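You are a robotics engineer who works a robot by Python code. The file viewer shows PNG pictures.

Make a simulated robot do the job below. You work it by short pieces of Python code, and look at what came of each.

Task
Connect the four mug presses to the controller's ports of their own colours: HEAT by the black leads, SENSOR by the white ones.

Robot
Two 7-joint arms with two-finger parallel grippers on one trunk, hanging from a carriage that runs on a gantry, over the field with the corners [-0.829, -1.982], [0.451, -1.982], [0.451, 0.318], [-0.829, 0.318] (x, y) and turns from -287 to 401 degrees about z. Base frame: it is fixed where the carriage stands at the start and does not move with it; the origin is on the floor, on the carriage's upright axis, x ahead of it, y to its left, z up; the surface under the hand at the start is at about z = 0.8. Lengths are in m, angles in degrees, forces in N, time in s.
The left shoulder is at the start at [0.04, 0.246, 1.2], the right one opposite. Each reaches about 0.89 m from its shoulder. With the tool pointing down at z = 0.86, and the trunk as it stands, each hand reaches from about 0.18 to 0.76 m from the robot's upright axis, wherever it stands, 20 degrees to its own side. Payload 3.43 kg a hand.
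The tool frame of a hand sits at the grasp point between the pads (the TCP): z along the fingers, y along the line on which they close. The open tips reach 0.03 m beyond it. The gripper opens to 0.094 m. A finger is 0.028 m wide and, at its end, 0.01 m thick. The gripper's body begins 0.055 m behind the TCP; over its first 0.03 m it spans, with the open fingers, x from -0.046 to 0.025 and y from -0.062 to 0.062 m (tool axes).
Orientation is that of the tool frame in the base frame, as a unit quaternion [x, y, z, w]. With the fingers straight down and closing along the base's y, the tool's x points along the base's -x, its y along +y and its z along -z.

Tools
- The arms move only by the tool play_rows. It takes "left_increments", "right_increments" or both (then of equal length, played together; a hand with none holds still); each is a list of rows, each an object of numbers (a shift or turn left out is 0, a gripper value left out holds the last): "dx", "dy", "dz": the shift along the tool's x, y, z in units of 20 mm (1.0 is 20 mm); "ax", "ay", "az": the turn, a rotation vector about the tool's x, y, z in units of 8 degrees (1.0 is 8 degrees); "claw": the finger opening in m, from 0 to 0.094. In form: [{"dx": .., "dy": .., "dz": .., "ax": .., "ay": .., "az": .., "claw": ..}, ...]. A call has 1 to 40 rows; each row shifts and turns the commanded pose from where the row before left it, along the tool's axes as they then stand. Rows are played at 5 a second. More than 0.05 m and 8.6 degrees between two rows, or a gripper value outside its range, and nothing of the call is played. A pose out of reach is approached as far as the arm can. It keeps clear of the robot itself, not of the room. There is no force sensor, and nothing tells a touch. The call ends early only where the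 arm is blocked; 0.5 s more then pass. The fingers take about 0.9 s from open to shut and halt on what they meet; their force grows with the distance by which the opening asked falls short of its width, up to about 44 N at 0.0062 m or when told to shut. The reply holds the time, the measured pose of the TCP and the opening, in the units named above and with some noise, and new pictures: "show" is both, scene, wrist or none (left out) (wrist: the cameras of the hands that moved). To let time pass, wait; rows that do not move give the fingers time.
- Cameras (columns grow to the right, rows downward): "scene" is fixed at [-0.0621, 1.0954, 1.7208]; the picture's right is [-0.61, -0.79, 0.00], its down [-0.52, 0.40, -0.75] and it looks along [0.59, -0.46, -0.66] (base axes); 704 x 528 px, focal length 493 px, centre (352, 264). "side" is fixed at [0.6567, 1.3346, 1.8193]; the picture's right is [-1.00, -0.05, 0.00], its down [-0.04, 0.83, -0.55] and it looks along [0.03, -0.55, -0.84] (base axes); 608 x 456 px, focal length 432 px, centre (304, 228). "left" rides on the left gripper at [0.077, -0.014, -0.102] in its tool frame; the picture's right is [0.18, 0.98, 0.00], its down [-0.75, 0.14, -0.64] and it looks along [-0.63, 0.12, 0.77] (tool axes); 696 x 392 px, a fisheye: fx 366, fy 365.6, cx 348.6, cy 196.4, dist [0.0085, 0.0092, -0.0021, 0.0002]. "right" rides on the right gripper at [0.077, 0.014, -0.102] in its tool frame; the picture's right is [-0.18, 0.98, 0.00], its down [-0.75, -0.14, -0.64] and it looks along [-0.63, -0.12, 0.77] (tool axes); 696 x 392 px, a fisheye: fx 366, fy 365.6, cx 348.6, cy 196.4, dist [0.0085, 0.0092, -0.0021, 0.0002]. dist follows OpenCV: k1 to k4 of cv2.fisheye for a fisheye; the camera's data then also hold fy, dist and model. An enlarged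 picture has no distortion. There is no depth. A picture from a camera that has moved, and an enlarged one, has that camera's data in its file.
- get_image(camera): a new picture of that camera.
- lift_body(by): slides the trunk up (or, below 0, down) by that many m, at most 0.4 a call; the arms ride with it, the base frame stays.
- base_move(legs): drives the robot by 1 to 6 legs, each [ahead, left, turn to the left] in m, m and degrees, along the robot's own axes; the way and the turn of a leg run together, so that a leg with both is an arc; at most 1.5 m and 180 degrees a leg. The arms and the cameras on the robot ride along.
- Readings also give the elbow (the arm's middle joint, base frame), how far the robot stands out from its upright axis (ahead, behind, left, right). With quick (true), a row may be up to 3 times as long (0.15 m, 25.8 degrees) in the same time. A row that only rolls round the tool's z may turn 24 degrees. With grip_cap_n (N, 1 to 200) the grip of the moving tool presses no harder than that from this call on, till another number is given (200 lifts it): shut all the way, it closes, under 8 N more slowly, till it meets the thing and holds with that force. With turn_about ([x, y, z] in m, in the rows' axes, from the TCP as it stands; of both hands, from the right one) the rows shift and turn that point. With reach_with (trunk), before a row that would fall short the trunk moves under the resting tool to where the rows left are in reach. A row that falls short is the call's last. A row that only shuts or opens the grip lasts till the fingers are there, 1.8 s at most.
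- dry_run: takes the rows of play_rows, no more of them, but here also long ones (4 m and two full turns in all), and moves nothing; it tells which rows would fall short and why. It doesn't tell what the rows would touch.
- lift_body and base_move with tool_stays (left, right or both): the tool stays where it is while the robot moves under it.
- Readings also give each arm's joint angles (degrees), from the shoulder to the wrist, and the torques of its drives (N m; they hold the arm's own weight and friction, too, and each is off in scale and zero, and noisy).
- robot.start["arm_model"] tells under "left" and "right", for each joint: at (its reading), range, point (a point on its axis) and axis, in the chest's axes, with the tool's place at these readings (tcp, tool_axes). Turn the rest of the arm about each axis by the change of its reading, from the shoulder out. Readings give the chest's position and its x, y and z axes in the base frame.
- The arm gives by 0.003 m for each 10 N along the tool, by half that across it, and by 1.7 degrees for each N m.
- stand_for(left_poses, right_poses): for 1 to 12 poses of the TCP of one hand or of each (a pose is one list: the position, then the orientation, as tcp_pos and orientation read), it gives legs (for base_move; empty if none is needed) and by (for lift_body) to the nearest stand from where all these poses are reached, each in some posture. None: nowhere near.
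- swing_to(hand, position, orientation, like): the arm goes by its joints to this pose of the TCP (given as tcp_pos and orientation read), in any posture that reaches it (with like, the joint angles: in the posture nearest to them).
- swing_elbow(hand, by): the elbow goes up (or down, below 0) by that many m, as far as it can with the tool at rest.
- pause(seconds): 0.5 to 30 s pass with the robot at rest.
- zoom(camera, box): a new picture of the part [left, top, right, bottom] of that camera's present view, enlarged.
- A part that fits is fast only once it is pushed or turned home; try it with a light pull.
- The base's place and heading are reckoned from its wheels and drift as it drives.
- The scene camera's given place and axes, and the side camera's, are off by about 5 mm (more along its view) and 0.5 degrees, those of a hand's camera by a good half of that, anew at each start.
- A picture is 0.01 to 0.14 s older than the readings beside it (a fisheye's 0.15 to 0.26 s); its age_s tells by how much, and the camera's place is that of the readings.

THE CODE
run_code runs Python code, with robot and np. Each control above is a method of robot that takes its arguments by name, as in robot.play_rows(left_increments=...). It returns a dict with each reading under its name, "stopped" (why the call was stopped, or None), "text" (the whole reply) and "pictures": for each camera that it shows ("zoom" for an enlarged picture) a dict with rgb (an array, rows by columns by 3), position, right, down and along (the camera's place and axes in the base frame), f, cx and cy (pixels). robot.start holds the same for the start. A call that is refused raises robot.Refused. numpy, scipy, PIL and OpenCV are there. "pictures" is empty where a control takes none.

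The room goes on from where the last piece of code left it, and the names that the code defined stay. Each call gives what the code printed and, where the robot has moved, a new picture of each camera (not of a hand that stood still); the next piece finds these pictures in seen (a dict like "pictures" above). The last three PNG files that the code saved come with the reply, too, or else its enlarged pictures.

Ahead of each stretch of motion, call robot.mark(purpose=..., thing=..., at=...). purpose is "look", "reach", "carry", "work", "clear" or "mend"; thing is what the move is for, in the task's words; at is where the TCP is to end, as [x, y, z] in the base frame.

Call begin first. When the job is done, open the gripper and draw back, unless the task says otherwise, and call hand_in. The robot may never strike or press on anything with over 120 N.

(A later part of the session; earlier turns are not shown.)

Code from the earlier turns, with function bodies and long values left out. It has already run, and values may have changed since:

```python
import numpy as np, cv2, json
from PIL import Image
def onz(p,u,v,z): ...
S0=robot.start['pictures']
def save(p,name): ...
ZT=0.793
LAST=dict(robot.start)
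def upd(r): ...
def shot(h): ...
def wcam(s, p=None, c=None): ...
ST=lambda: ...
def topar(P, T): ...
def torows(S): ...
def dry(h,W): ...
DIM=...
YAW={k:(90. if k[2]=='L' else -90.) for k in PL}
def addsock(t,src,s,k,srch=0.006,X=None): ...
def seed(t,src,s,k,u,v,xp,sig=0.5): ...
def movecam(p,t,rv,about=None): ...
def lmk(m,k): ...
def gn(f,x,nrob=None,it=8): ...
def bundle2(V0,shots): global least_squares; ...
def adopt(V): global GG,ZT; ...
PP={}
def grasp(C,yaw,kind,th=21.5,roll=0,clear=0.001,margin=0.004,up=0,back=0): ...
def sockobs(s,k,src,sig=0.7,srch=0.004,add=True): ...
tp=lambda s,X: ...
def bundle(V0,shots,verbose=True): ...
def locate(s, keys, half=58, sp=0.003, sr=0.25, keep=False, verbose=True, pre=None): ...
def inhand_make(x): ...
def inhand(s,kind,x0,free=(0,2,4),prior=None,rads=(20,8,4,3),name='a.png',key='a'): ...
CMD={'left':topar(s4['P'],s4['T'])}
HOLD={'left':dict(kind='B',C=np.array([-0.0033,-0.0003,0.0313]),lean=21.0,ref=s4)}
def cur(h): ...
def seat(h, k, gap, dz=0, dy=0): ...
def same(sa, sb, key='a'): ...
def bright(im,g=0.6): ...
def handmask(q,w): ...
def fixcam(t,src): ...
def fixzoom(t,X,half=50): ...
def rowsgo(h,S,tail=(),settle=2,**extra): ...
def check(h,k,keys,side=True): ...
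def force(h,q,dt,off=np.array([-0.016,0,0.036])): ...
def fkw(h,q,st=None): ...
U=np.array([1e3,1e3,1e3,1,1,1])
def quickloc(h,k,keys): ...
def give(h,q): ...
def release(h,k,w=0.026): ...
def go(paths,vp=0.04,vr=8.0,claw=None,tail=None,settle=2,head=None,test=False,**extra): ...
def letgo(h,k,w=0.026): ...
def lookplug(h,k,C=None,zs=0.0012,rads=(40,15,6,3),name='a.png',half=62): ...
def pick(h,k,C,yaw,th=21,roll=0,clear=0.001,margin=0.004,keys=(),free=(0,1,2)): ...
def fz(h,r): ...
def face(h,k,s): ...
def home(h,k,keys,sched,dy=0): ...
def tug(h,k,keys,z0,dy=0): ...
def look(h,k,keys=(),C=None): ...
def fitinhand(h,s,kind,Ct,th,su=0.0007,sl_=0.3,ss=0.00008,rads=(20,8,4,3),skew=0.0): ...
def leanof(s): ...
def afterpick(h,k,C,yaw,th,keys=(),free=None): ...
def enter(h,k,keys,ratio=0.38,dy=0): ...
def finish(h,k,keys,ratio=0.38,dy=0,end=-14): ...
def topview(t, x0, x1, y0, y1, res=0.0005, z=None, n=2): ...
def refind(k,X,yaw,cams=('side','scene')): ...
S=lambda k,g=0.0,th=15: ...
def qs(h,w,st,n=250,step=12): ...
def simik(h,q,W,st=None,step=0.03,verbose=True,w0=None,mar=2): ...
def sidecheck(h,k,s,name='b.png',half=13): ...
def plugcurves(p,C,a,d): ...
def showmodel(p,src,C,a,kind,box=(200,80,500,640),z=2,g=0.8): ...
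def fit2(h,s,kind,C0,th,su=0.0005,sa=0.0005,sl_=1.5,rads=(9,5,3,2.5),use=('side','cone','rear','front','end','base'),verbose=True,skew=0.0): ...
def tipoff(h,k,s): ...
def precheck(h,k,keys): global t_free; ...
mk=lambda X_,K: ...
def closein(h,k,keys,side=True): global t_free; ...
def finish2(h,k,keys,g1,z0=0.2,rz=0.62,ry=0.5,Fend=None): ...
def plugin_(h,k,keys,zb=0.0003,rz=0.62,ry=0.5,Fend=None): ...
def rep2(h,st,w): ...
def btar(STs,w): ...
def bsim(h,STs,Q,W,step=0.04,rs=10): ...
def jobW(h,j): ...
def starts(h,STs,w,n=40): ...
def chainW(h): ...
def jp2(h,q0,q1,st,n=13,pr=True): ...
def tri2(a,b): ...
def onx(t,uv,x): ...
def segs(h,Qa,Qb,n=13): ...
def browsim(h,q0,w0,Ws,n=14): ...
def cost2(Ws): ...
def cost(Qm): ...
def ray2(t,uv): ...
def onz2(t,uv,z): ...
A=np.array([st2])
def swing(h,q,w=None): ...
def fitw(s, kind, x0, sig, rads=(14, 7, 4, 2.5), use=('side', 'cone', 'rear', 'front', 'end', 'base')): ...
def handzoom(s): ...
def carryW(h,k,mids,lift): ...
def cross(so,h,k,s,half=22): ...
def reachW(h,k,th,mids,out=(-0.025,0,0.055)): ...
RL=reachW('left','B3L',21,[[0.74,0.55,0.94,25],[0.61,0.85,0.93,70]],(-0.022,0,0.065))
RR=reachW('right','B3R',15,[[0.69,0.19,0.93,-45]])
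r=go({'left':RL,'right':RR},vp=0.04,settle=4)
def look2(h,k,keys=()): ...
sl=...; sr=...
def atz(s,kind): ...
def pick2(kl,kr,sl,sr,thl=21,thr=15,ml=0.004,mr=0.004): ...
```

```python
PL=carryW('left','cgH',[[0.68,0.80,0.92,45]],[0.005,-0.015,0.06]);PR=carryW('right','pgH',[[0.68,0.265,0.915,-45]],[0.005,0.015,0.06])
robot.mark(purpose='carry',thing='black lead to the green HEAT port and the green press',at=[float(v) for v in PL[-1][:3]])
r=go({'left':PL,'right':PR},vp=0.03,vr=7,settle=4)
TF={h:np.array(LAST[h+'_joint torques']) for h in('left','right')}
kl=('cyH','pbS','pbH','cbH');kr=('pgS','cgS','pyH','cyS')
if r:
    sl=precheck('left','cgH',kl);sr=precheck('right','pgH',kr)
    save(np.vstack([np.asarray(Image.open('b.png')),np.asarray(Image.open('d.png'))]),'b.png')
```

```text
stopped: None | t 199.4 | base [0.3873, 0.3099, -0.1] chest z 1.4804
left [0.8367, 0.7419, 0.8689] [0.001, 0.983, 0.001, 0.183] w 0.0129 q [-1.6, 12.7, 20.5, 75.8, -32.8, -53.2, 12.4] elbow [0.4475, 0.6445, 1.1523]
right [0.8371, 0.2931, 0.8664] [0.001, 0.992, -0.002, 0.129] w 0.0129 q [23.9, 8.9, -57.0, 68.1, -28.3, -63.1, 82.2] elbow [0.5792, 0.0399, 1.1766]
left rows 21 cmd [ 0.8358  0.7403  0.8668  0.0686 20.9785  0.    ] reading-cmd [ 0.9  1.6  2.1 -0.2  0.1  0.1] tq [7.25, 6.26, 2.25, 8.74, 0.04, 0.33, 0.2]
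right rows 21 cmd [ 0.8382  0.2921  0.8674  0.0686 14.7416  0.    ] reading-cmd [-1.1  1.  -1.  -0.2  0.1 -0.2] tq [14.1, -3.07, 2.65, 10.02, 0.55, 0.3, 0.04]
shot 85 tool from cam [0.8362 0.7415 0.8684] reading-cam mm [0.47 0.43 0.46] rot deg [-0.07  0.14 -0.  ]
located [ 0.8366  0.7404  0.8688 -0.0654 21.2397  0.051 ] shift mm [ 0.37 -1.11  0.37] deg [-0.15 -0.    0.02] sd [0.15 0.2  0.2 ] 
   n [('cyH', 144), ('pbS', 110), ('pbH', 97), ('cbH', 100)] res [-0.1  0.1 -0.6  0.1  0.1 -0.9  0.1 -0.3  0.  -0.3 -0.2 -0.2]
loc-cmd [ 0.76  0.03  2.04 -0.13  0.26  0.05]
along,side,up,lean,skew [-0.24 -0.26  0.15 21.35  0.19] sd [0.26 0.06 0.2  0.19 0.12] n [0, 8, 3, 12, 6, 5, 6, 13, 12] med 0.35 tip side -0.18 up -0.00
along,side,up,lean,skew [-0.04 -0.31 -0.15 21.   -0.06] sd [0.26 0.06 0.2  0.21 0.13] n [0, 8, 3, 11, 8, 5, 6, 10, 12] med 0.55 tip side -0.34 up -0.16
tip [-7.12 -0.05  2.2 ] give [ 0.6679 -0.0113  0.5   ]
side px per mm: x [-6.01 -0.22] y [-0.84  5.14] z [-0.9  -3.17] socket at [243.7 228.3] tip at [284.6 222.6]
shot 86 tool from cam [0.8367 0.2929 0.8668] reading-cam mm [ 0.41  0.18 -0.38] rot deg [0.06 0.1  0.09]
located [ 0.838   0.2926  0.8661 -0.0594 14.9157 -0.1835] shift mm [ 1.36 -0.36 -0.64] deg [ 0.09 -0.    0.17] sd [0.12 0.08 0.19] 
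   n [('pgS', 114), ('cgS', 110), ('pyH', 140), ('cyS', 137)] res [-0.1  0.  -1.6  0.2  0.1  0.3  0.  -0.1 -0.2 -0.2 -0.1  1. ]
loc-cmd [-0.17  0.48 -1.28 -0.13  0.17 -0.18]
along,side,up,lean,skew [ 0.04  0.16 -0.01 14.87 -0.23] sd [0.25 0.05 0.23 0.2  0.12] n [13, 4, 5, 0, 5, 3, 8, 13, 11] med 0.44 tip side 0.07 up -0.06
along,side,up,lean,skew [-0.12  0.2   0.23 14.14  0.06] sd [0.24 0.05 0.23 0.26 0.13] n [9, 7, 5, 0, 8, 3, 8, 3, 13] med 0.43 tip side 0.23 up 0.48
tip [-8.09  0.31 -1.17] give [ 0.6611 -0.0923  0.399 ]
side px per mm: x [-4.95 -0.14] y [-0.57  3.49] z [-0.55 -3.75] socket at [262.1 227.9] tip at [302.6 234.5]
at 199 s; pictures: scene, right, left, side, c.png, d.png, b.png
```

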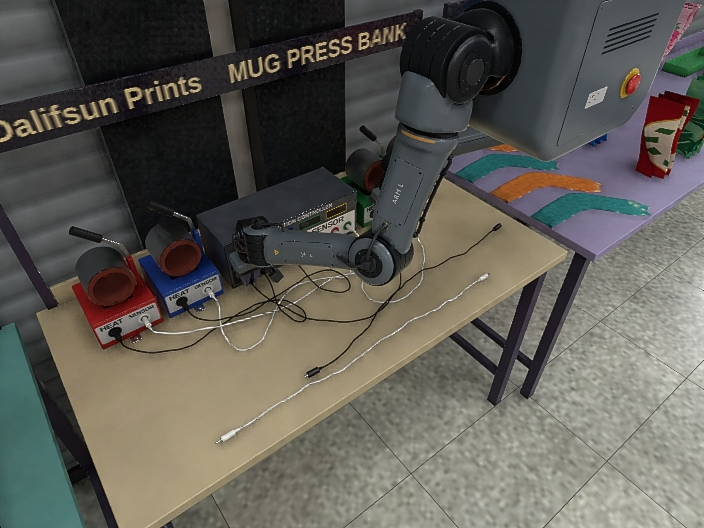

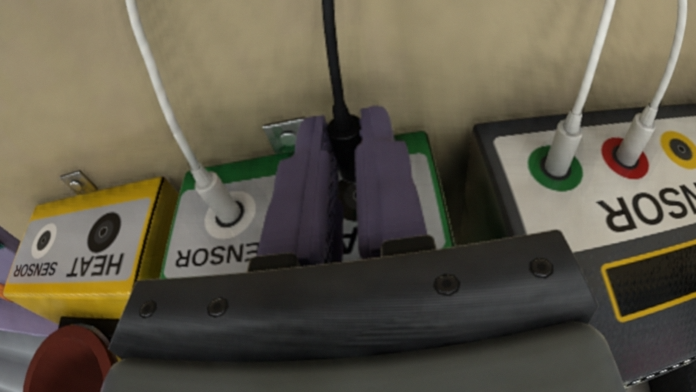

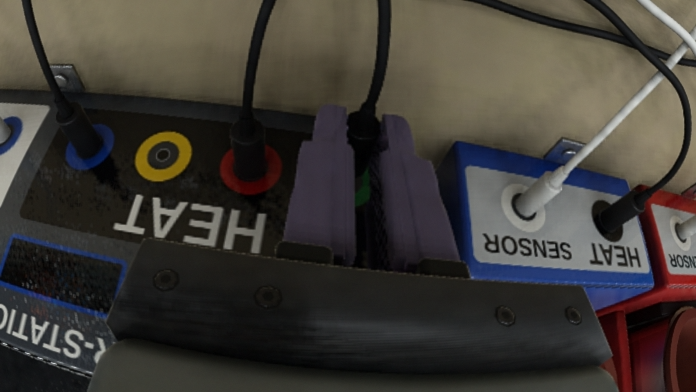

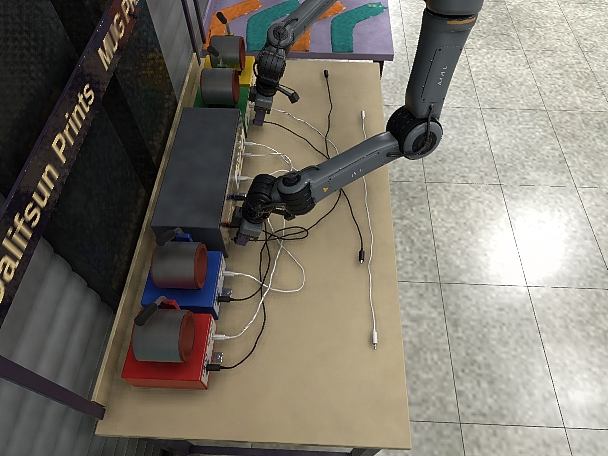

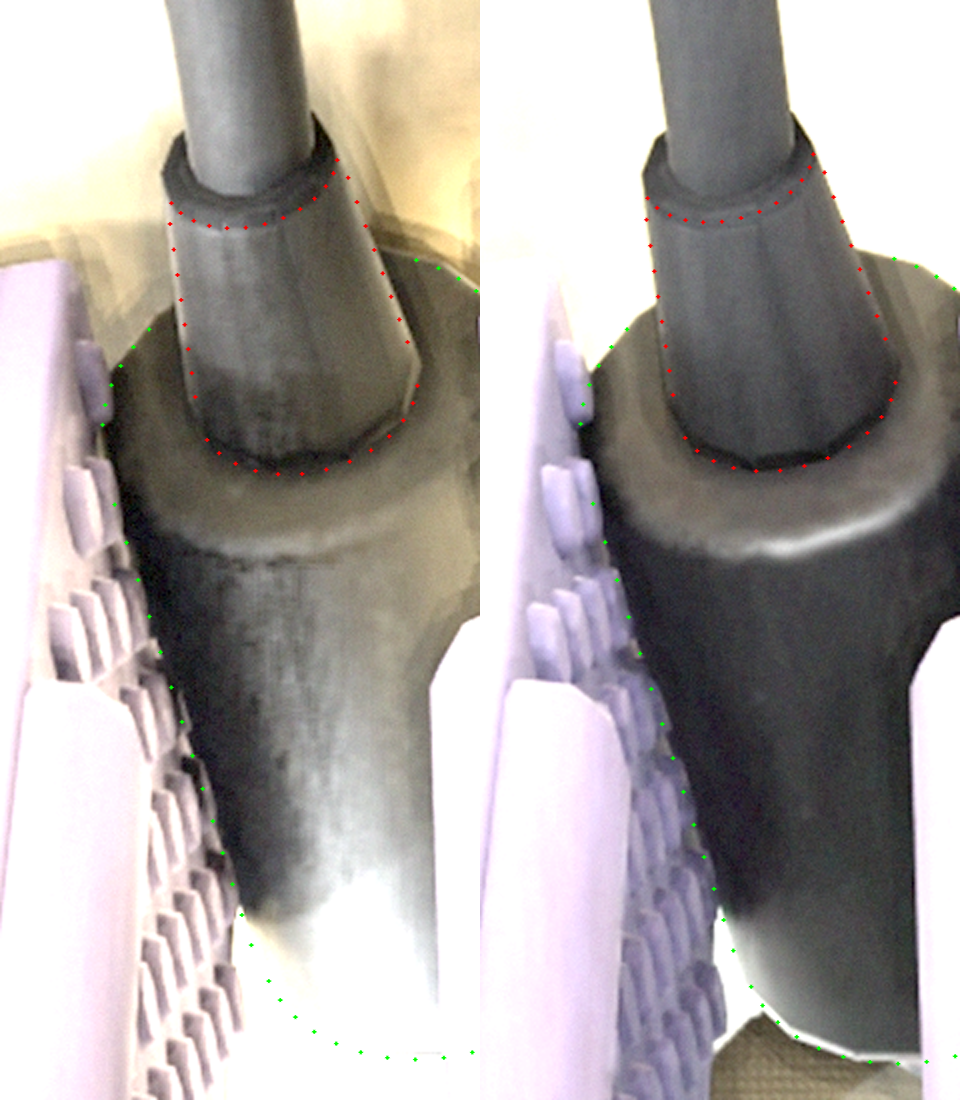

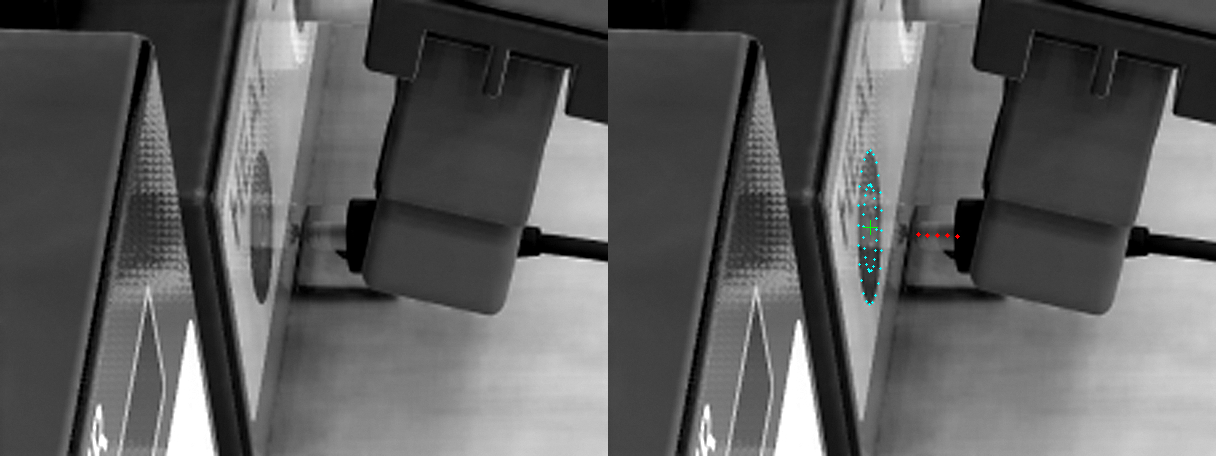

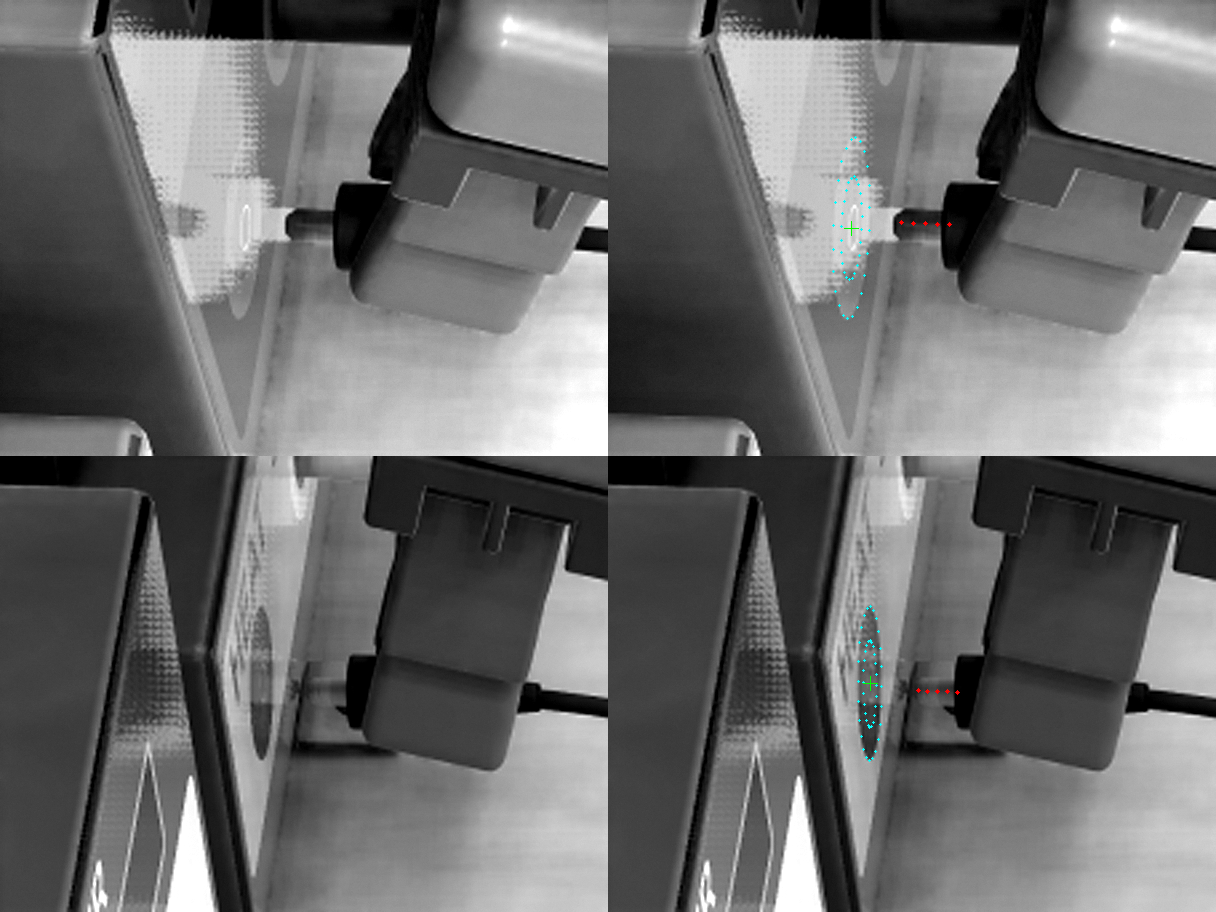

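```python
def closein2(KS,KEYS,gap=0.0025):
    kw={};E={}
    for h,k in KS.items():
        e=seat(h,k,DIM[HOLD[h]['kind']]['pin']+gap,dz=0.0002);c=cur(h);m=e.copy();m[0]=(c[0]+e[0])/2;kw[h+'_increments']=torows([c,m,e])+[{'dx':0.0}]*3;E[h]=e
    r=upd(robot.play_rows(**kw));print(r['stopped'],r['clock']);out={};ims=[]
    for h,k in KS.items():
        TF[h]=np.array(r[h+'_joint torques']);s=shot(h);locate(s,KEYS[h],half=45,verbose=False);w=topar(s['P'],s['T'])
        print(h,'loc-cmd',np.round((w-E[h])*U,2),'tip',np.round(tipoff(h,k,s),2));CMD[h]=w;out[h]=s;sidecheck(h,k,s,'b.png',15);ims.append(np.asarray(Image.open('b.png')))
    save(np.vstack(ims),'b.png');return out
HOLD['left']['C']=HOLD['left']['C']+sl['T'].T@np.array([0.0002,0,-0.0003])
robot.mark(purpose='carry',thing='black lead to the green HEAT port and the green press',at=[float(v) for v in seat('left','cgH',0.012)[:3]])
ss_=closein2({'left':'cgH','right':'pgH'},{'left':kl,'right':kr})
```

```text
None 200.5
shot 87 tool from cam [0.8418 0.7417 0.8649] reading-cam mm [-2.14 -0.62  0.95] rot deg [ 0.03  0.18 -0.13]
left loc-cmd [-0.59 -0.39 -1.49 -0.1   0.29  0.05] tip [-2.96 -0.44 -1.11]
side px per mm: x [-6.01 -0.22] y [-0.84  5.14] z [-0.9  -3.17] socket at [243.7 228.3] tip at [262.8 230.2]
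shot 88 tool from cam [0.8443 0.2933 0.8695] reading-cam mm [-0.94 -0.14  0.59] rot deg [-0.03  0.23 -0.14]
right loc-cmd [-0.3   0.02  1.18  0.34 -0.27  0.14] tip [-2.93  0.28  1.22]
side px per mm: x [-4.95 -0.14] y [-0.57  3.49] z [-0.55 -3.75] socket at [262.1 227.9] tip at [275.8 224.7]
at 201 s; pictures: scene, right, left, side, b.png
```

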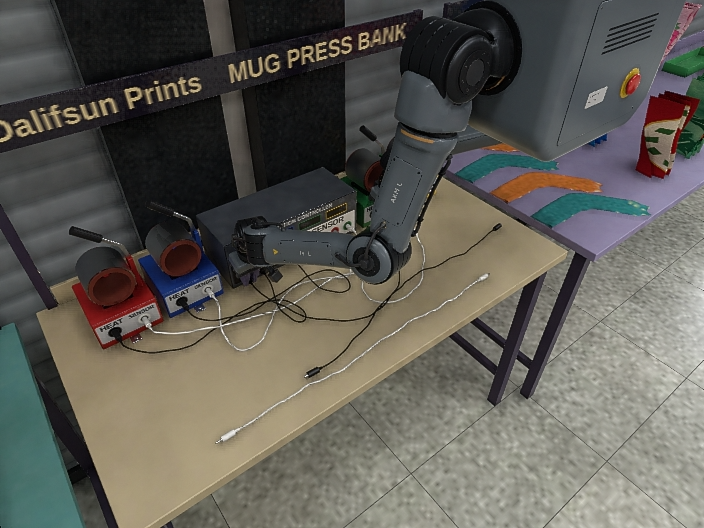

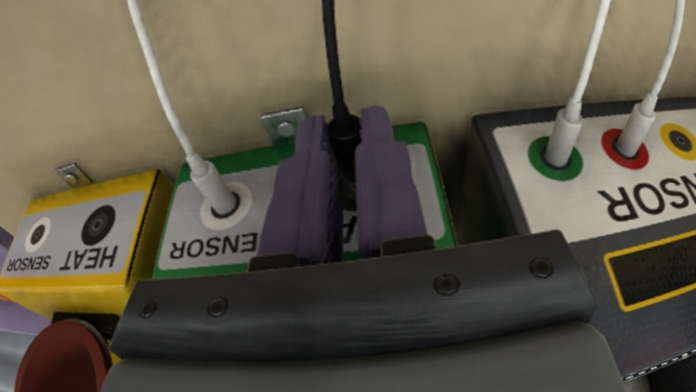

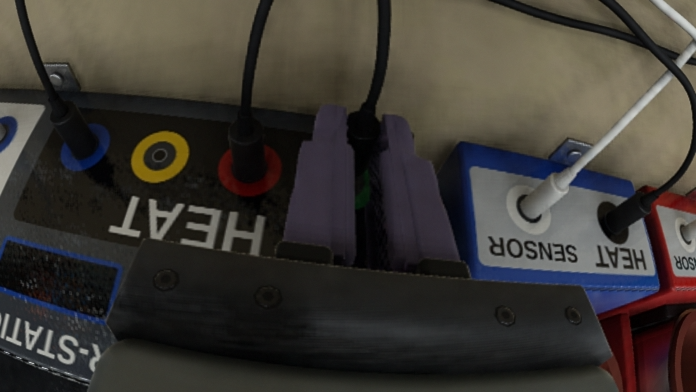

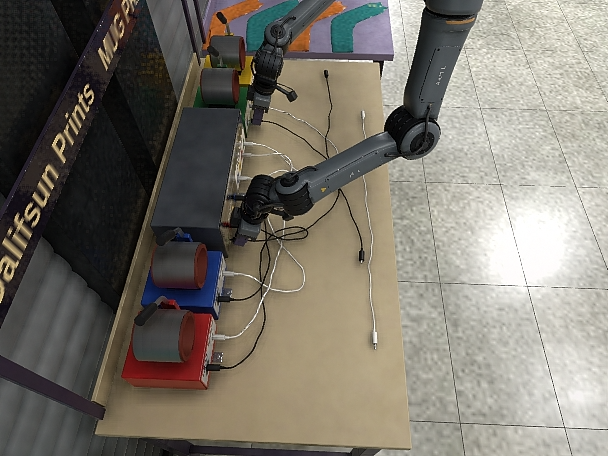

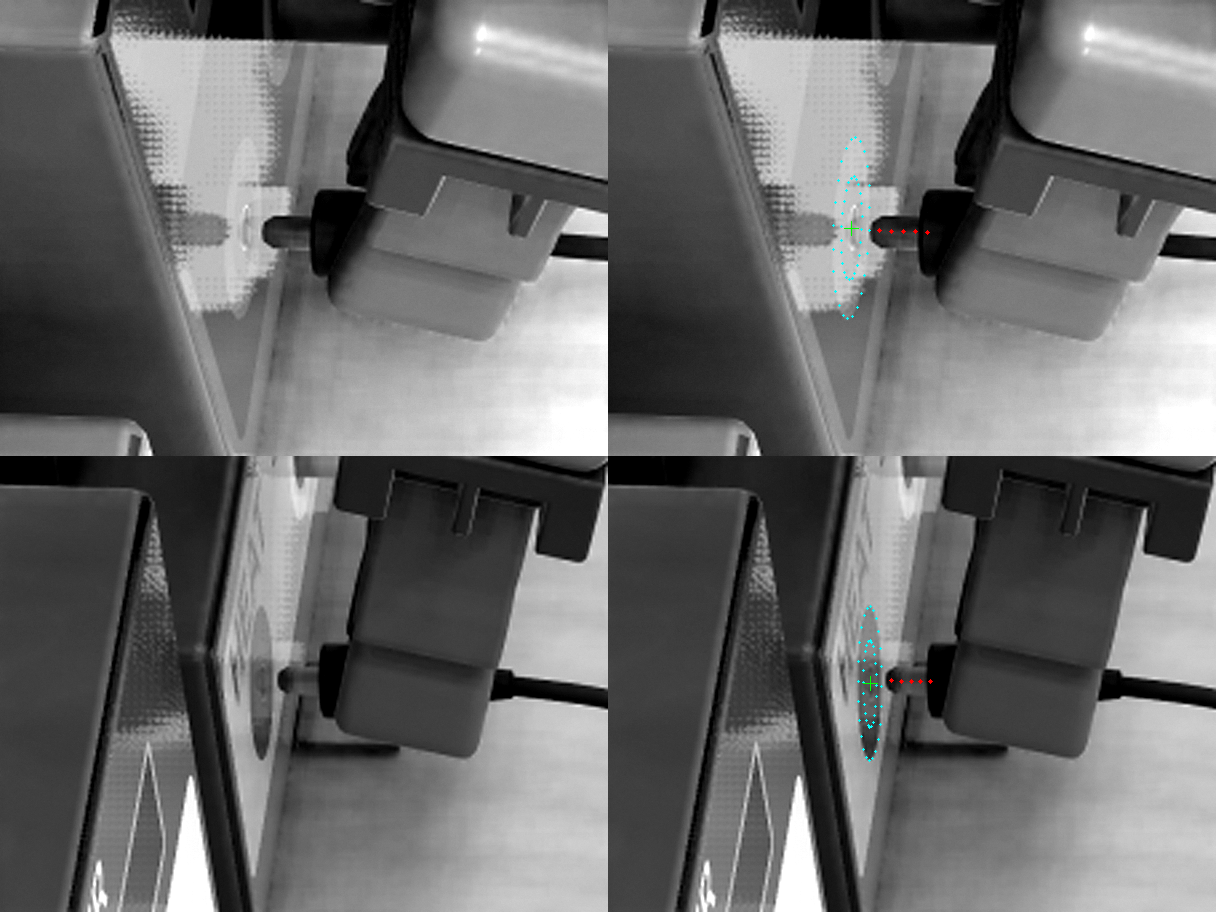

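```python
CMD['left'][2]+=0.0003;CMD['left'][4]=HOLD['left']['lean']+0.1;t_free=TF['left']
s=plugin_('left','cgH',kl,zb=0.0003)
```

```text
stopped None t 201.6 w 0.0129 q [0.4, 13.1, 19.6, 73.5, -32.2, -53.6, 12.2] tq [9.72, 6.58, 1.95, 9.41, 0.04, 0.86, 0.16]
force [ 2.9 -0.3 -0.8]
shot 89 tool from cam [0.846  0.7424 0.867 ] reading-cam mm [ 0.24 -1.66 -1.07] rot deg [-0.05  0.14 -0.06]
face-socket [-7.58 -0.17 -0.27] actual-cmd [-1.88 -0.15 -0.36 -0.03 -0.45 -0.  ]
ratio 0.47 dy -0.01 [[2.4, 2.1], [-0.8, 3.0], [-3.9, 4.0], [-7.1, 4.2], [-10.2, 5.0], [-13.4, 6.5]]
stopped None t 203.3 w 0.0129 q [2.9, 13.5, 18.8, 71.2, -32.1, -55.4, 12.2] tq [19.63, 5.97, 1.22, 14.65, 0.38, 3.91, 0.13]
force [16.5 -1.6  1.8]
shot 90 tool from cam [0.8535 0.7419 0.8673] reading-cam mm [ 1.34  0.21 -0.27] rot deg [-0.17  0.08  0.01]
face-socket [-0.01 -0.11  0.04] actual-cmd [-12.48  -0.    -5.49  -0.02  -2.01   0.02]
stopped None t 204.4 w 0.0129 q [1.0, 13.3, 19.2, 72.6, -31.7, -52.8, 11.9] tq [5.96, 6.05, 2.11, 6.55, -0.12, -0.43, 0.16]
force [-1.4  0.1 -4. ]
shot 91 tool from cam [0.8526 0.7435 0.8679] reading-cam mm [ 1.24 -2.12 -0.4 ] rot deg [0.13 0.26 0.11]
located [ 0.8528  0.7403  0.8671 -0.061  21.3485 -0.0124] shift mm [ 0.28 -3.18 -0.76] deg [0.   0.   0.02] sd [0.13 0.17 0.13] 
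   n [('cyH', 142), ('pbS', 106), ('pbH', 95), ('cbH', 95)] res [-0.1  0.  -0.6  0.   0.1 -1.1  0.3 -0.4  0.2 -0.2 -0.2 -0.2]
actual-cmd mm [ 3.14 -0.04  1.31 -0.13  0.37 -0.01]
plug face - socket mm [-0.13 -0.08  0.24]
at 204 s; pictures: scene, left, side, a.png
```

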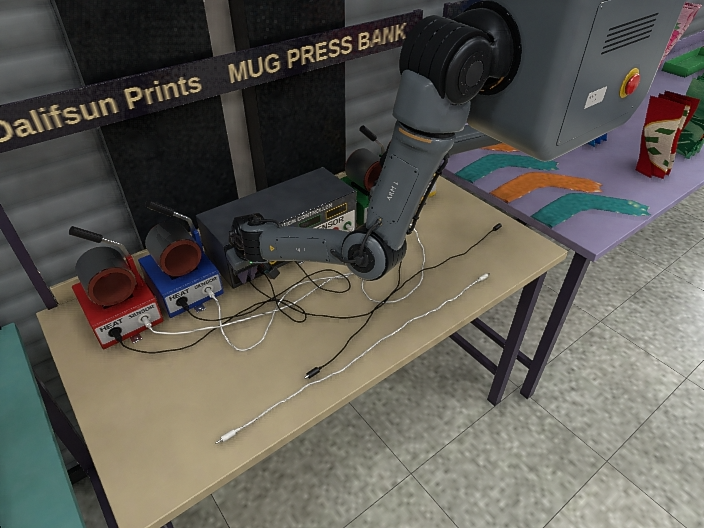

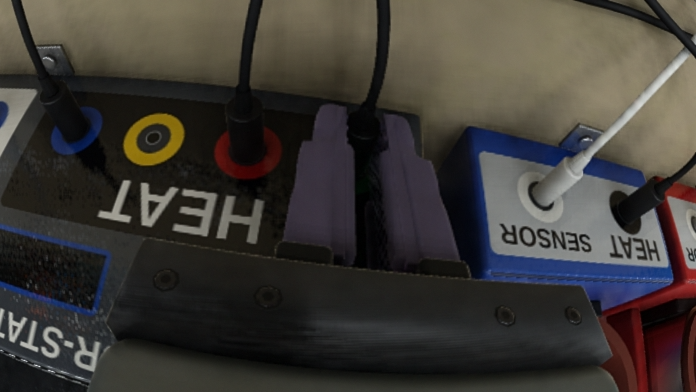

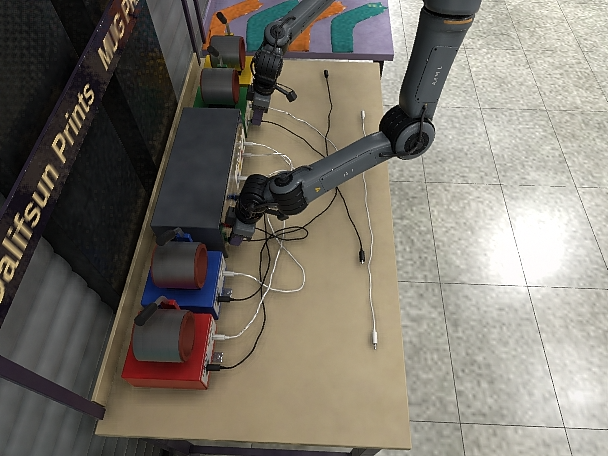

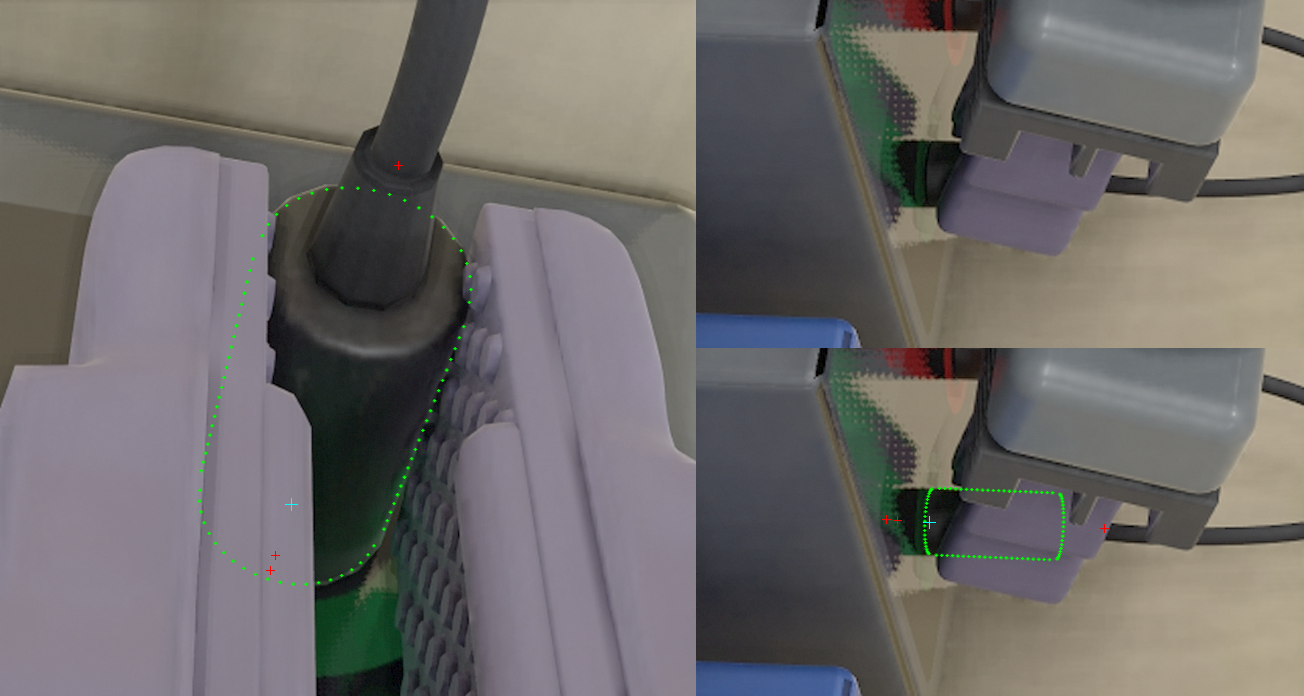

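```python
def recheck(h,k,keys):
    global t_free
    t_free=np.array(LAST[h+'_joint torques']);s=shot(h);locate(s,keys,half=45,verbose=False);w=topar(s['P'],s['T']);print('loc-cmd',np.round((w-CMD[h])*U,2),'tip',np.round(tipoff(h,k,s),2));sidecheck(h,k,s,'b.png',15);return s,w
letgo('left','cgH',0.025);sr,w=recheck('right','pgH',kr)
```

```text
released None 0.0248
shot 92 tool from cam [0.8415 0.2934 0.8674] reading-cam mm [ 2.09 -0.57  0.3 ] rot deg [ 0.05  0.21 -0.11]
loc-cmd [-0.12  0.14 -0.58  0.03  0.   -0.01] tip [-3.05  0.43  0.64]
side px per mm: x [-4.95 -0.14] y [-0.57  3.49] z [-0.55 -3.75] socket at [262.1 227.9] tip at [276.6 227.4]
at 205 s; pictures: scene, left, side, b.png
```

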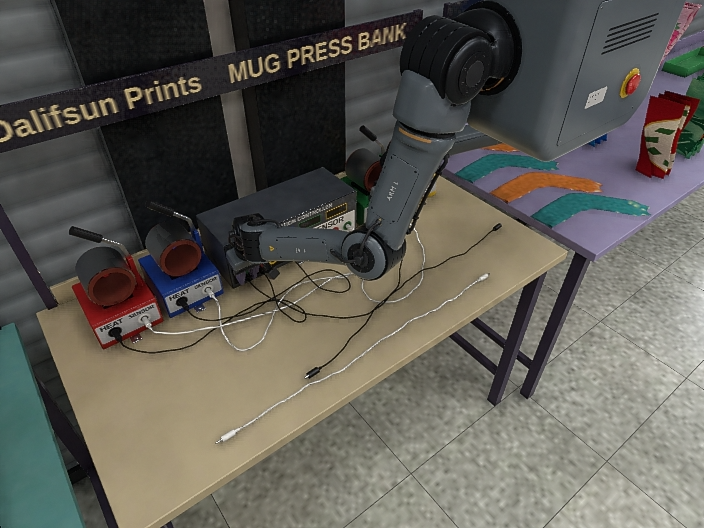

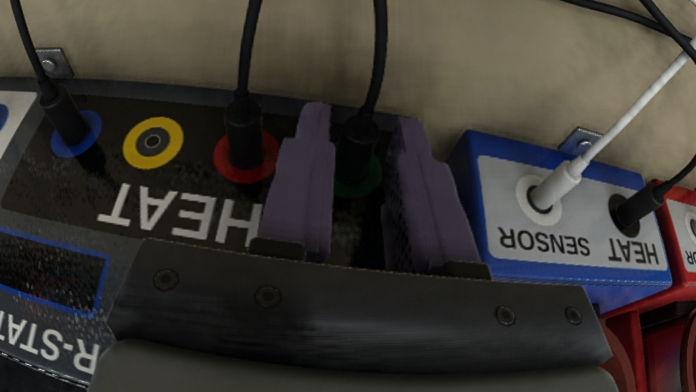

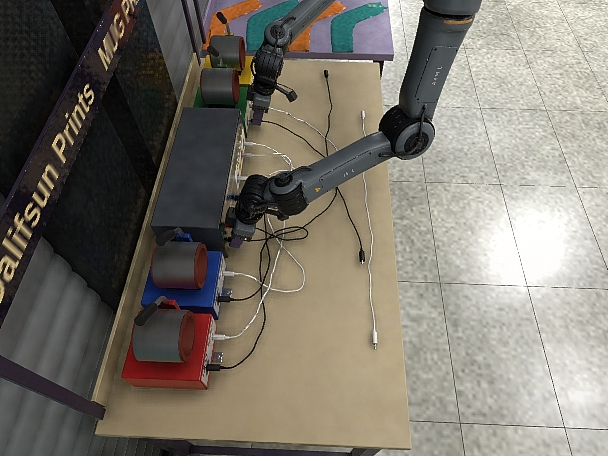

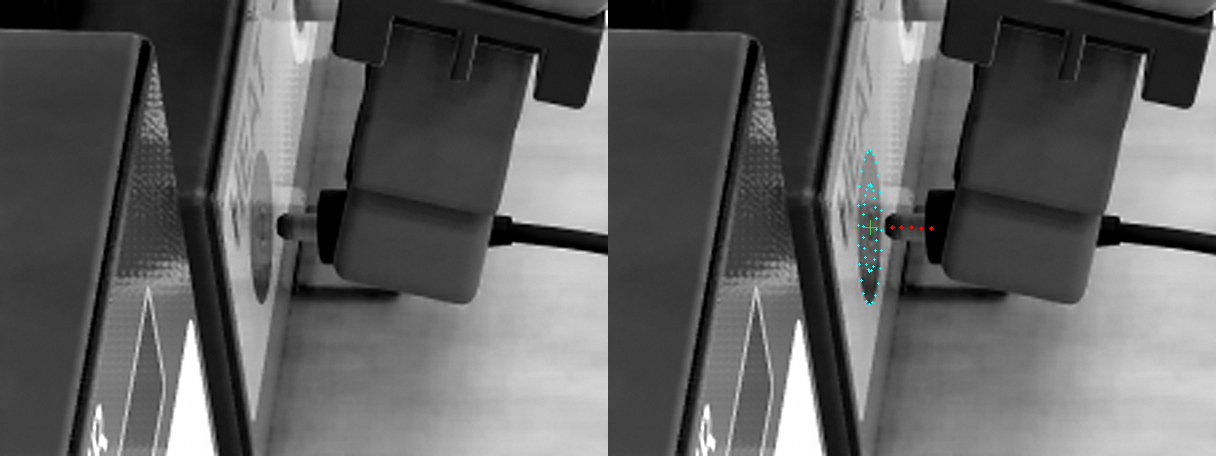

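```python
CMD['right'][:3]=w[:3];CMD['right'][3]=0.15
s=plugin_('right','pgH',kr,zb=0.0002)
```

```text
stopped None t 206.5 w 0.0129 q [24.9, 8.0, -55.9, 66.1, -29.0, -62.5, 81.3] tq [16.3, -2.71, 3.7, 8.57, 1.23, 0.36, 0.1]
force [ 3.3 -0.8  0.1]
shot 93 tool from cam [0.8483 0.2929 0.8662] reading-cam mm [ 0.62 -0.63  0.59] rot deg [0.21 0.05 0.  ]
cyS out of view
face-socket [-7.   -0.14  0.05] actual-cmd [-1.46 -0.04 -0.11 -0.06 -0.09 -0.15]
ratio 0.38 dy -0.07 [[2.4, 1.7], [-0.7, 2.4], [-3.9, 3.2], [-7.0, 3.3], [-10.1, 4.0], [-13.2, 5.2]]
stopped None t 208.2 w 0.0129 q [26.1, 6.5, -53.7, 63.1, -31.0, -61.9, 80.0] tq [27.01, -0.32, 8.71, 10.7, 3.98, 0.98, -0.07]
force [19.4 -1.3  0.8]
shot 94 tool from cam [0.8559 0.2933 0.8662] reading-cam mm [-0.31 -1.28  1.42] rot deg [-0.06  0.02 -0.16]
cyS out of view
face-socket [ 0.45 -0.14 -0.03] actual-cmd [-12.12   0.54  -4.63   0.5   -1.38   0.04]
stopped None t 209.3 w 0.0129 q [25.3, 7.8, -55.7, 65.2, -28.2, -61.5, 80.2] tq [13.35, -3.38, 1.75, 8.61, 0.05, 0.15, -0.01]
force [-3.6 -1.1  2.5]
shot 95 tool from cam [0.8558 0.2927 0.8667] reading-cam mm [ 0.51 -1.39  0.05] rot deg [ 0.01  0.19 -0.08]
cyS out of view
located [ 0.856   0.2918  0.8671  0.1852 15.1432  0.2794] shift mm [ 0.17 -0.93  0.47] deg [ 0.07 -0.    0.07] sd [0.13 0.09 0.12] 
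   n [('pgS', 114), ('cgS', 109), ('pyH', 139)] res [-0.   0.  -1.4  0.1 -0.   0.2 -0.  -0.   0.5]
actual-cmd mm [ 3.63 -0.56  0.78  0.12  0.4   0.28]
plug face - socket mm [ 0.43 -0.16 -0.12]
at 209 s; pictures: scene, right, side, a.png
```

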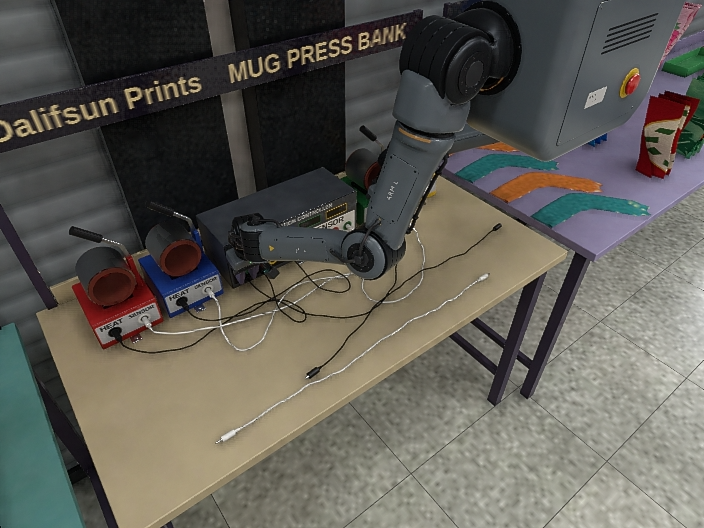

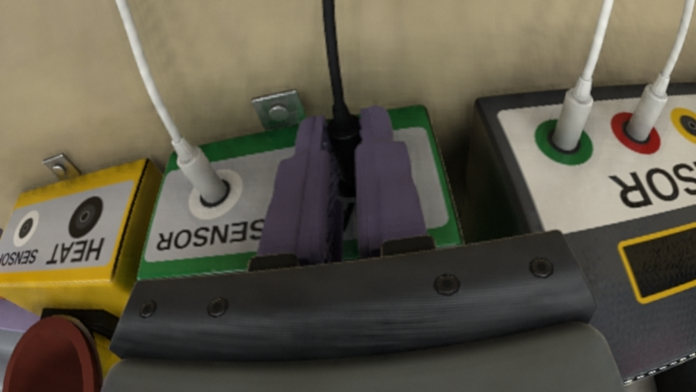

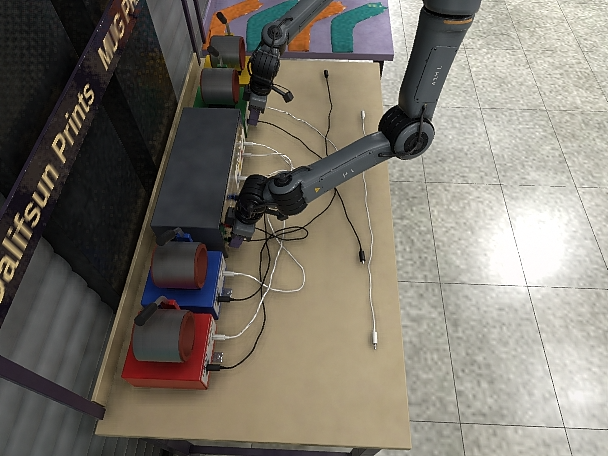

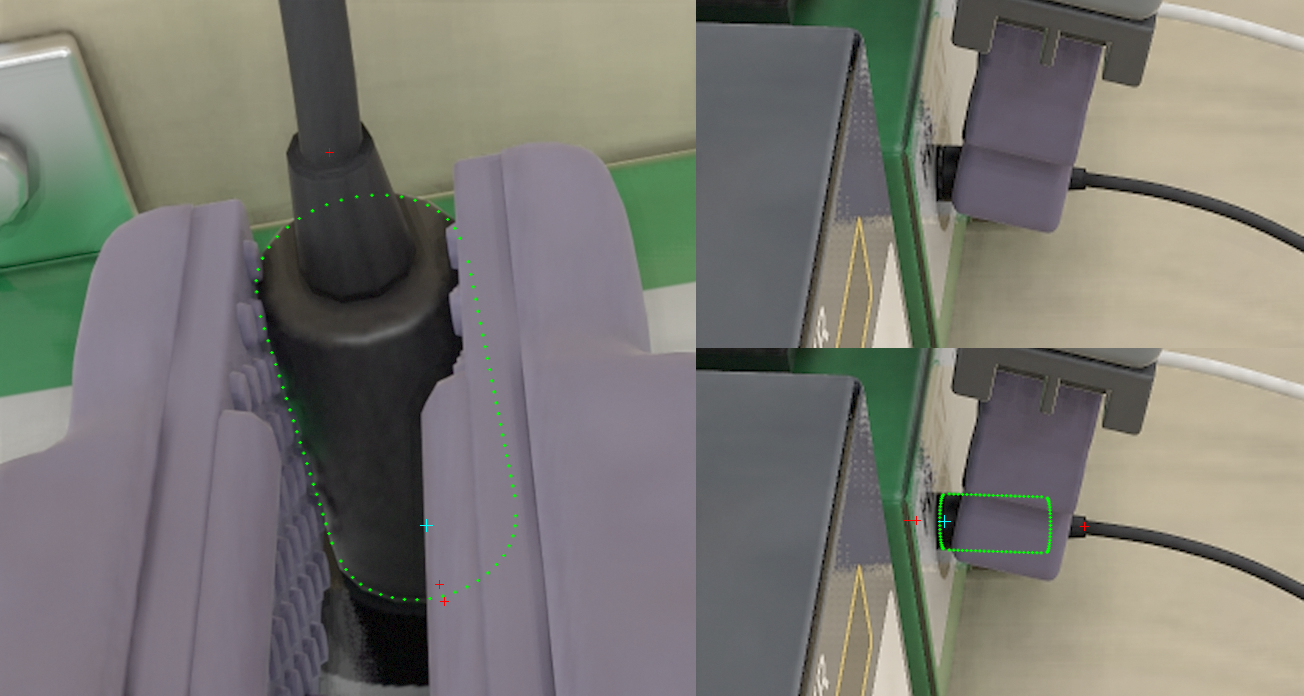

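```python
p=fixcam('side',S0['side']);X=onz(p,361.7,256.5,ZT+0.0073);print(X)
refind('B4L',X,94);X=onz(p,326.3,74,ZT+0.0073);print(X);refind('B4R',X,-85)
for k in('W4L','W4R'):refind(k,PP[k],YAW[k])
save(topview('side',0.43,0.88,-0.06,1.05,0.0007),'a.png');save(topview('scene',0.43,0.88,-0.06,1.05,0.0007),'b.png')
save(np.vstack([topview('side',0.48,0.56,0.66,0.86,0.0002,z=ZT+0.0022),topview('scene',0.48,0.56,0.66,0.86,0.0002,z=ZT+0.0022)]),'c.png')
```

```text
[0.5241 0.7584 0.8087]
B4L [ 0.5229  0.7581  0.8087 96.1368] med 0.26 144 | free dz -0.2 pitch 0.1
[0.6297 0.004  0.8087]
B4R [  0.6299   0.0027   0.8087 -82.9666] med 0.24 162 | free dz -0.3 pitch 0.5
W4L [ 0.4998  0.9806  0.8075 90.0955] med 0.36 149 | free dz -0.2 pitch 0.4
W4R [  0.5037   0.2104   0.8075 -90.107 ] med 0.30 154 | free dz -0.3 pitch 0.2
at 209 s; pictures: a.png, b.png, c.png
```

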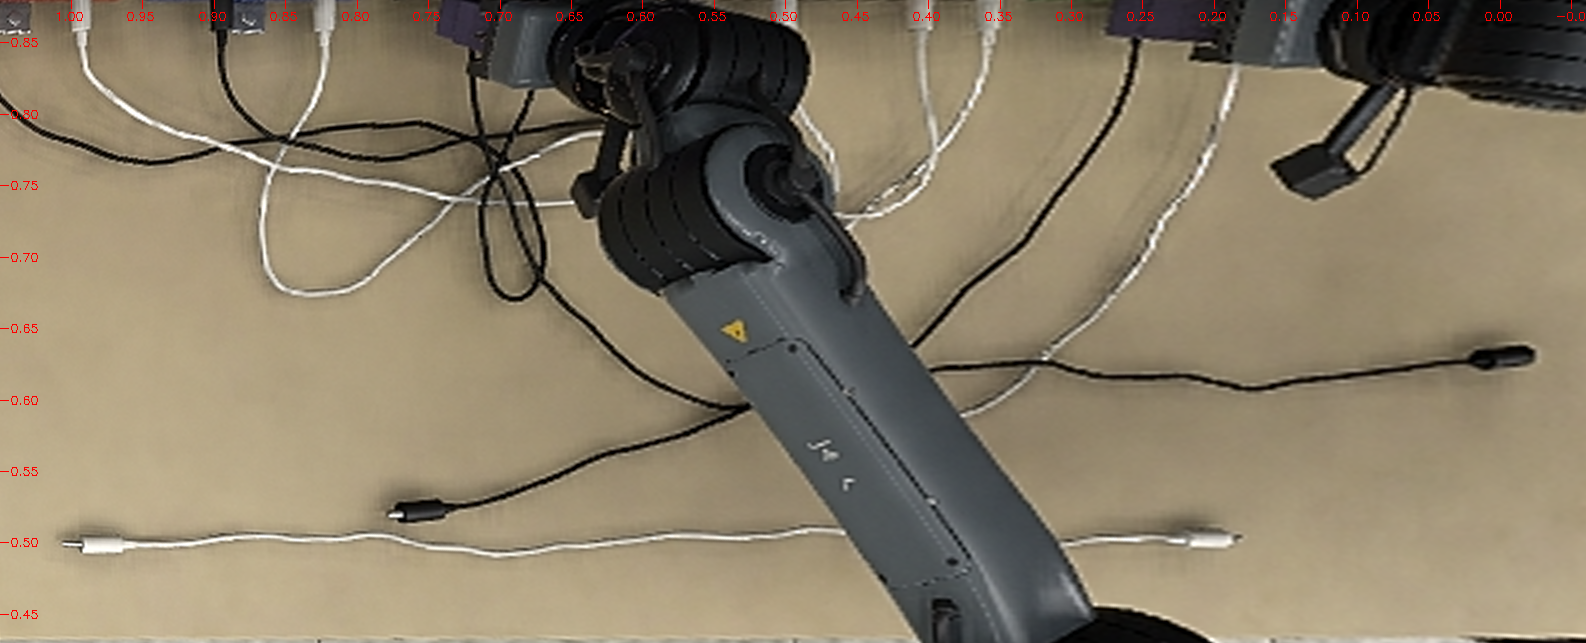

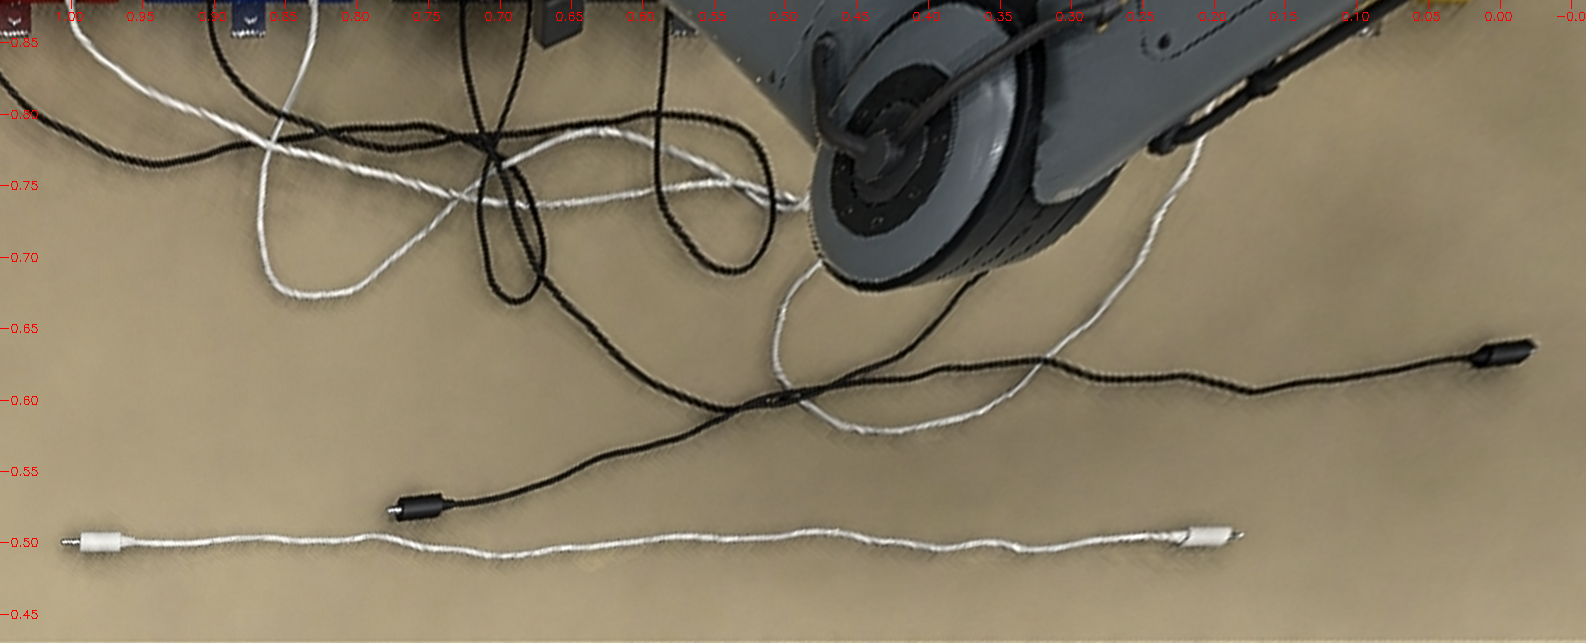

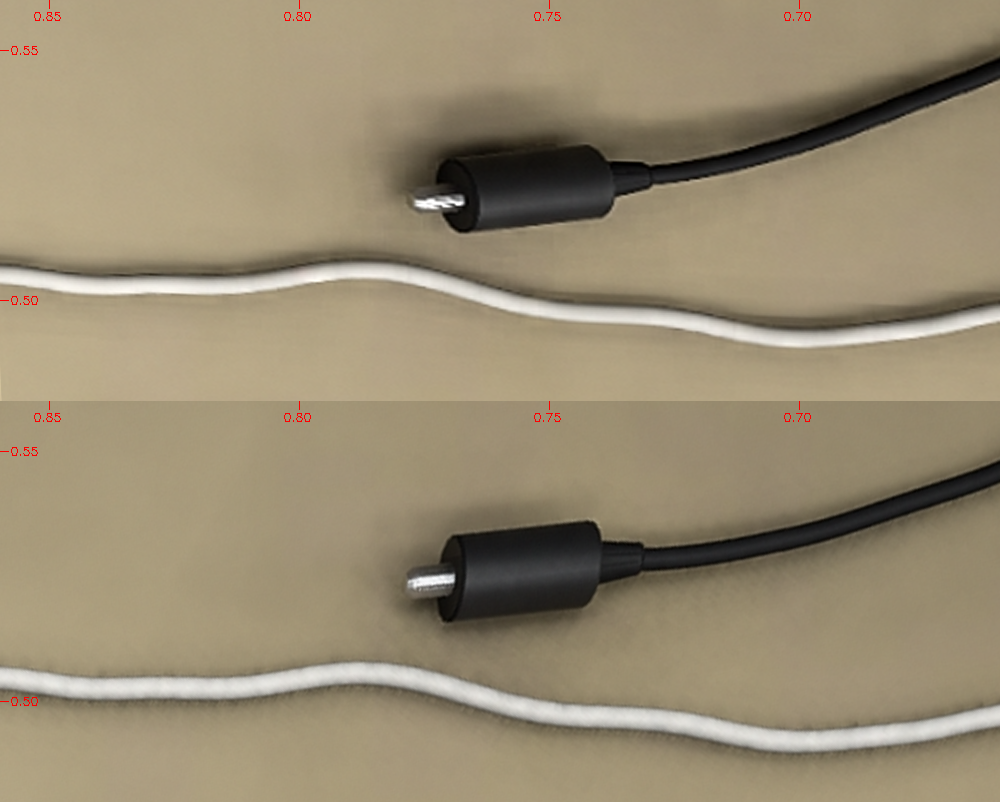

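```python
def tworeach(kl_,kr_,ml,mr,w,test=False):
    RL=reachW('left',kl_,21,ml,(-0.022,0,0.06));RR=reachW('right',kr_,15,mr)
    robot.mark(purpose='reach',thing='both plugs of the '+('black lead for yellow HEAT' if kl_[0]=='B' else 'white lead for yellow SENSOR'),at=[float(v) for v in RL[-1][:3]])
    return go({'left':RL,'right':RR},vp=0.04,settle=4,test=test,claw={'left':(0.5,w),'right':(0.5,w)} if w else None)
ml=[[0.68,0.74,0.93,48]];mr=[[0.72,0.13,0.93,-42]]
tworeach('B4L','B4R',ml,mr,None,True)
letgo('right','pgH',0.025)
r=tworeach('B4L','B4R',ml,mr,None)
if r:
    sl=look2('left','B4L');sr=look2('right','B4R');save(np.hstack([sl['im'],sr['im']]),'a.png')
```

```text
test: 20 every row is in reach
released None 0.0248
stopped: None | t 214.2 | base [0.3873, 0.3099, -0.1] chest z 1.48
left [0.5233, 0.7447, 0.8658] [0.73, -0.659, -0.136, -0.118] w 0.0248 q [-39.2, -0.8, 13.1, 106.3, 30.1, -63.1, 57.8] elbow [0.2334, 0.5606, 1.1972]
right [0.6286, 0.0153, 0.8622] [0.657, 0.742, -0.088, 0.096] w 0.0248 q [-23.7, 29.5, -22.2, 104.7, -8.6, -77.0, 123.5] elbow [0.3317, -0.0888, 1.195]
left rows 20 cmd [ 0.5246  0.7425  0.8632 96.1368 21.      0.    ] reading-cmd [-1.3  2.2  2.6 -0.2 -0.3  0.4] tq [-4.59, 1.91, 2.0, 7.95, 0.37, 0.11, 0.15]
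right rows 20 cmd [  0.6283   0.0158   0.8627 -82.9666  15.       0.    ] reading-cmd [ 0.3 -0.5 -0.5 -0.1 -0.  -0.3] tq [1.93, 6.07, 1.61, 9.41, 0.37, 0.18, -0.02]
shot 96 tool from cam [0.5231 0.745  0.8661] reading-cam mm [ 0.16 -0.34 -0.28] rot deg [-0.2   0.12 -0.01]
B4L [ 0.5243  0.7576  0.8063 96.2966] vs map mm [ 1.4 -0.5 -2.4] med 0.51 70 | free: dz -3.10 pitch 1.1
fitw [ 0.5246  0.7566  0.8073 96.4762 -0.7228] n [14, 7, 6, 14, 8, 6, 19, 13, 8] med 0.36 sd [0.07 0.27 0.27 0.09 0.23]
shot 97 tool from cam [0.6277 0.017  0.8608] reading-cam mm [ 0.93 -1.67  1.36] rot deg [ 0.04 -0.02 -0.04]
B4R [  0.63     0.0027   0.8087 -83.1248] vs map mm [ 0.1  0.  -0. ] med 0.46 77 | free: dz -0.69 pitch 1.7
fitw [  0.6301   0.0039   0.81   -83.249   -0.9488] n [14, 7, 6, 14, 8, 6, 19, 12, 8] med 0.47 sd [0.02 0.27 0.3  0.09 0.26]
at 214 s; pictures: scene, right, left, side, a.png
```

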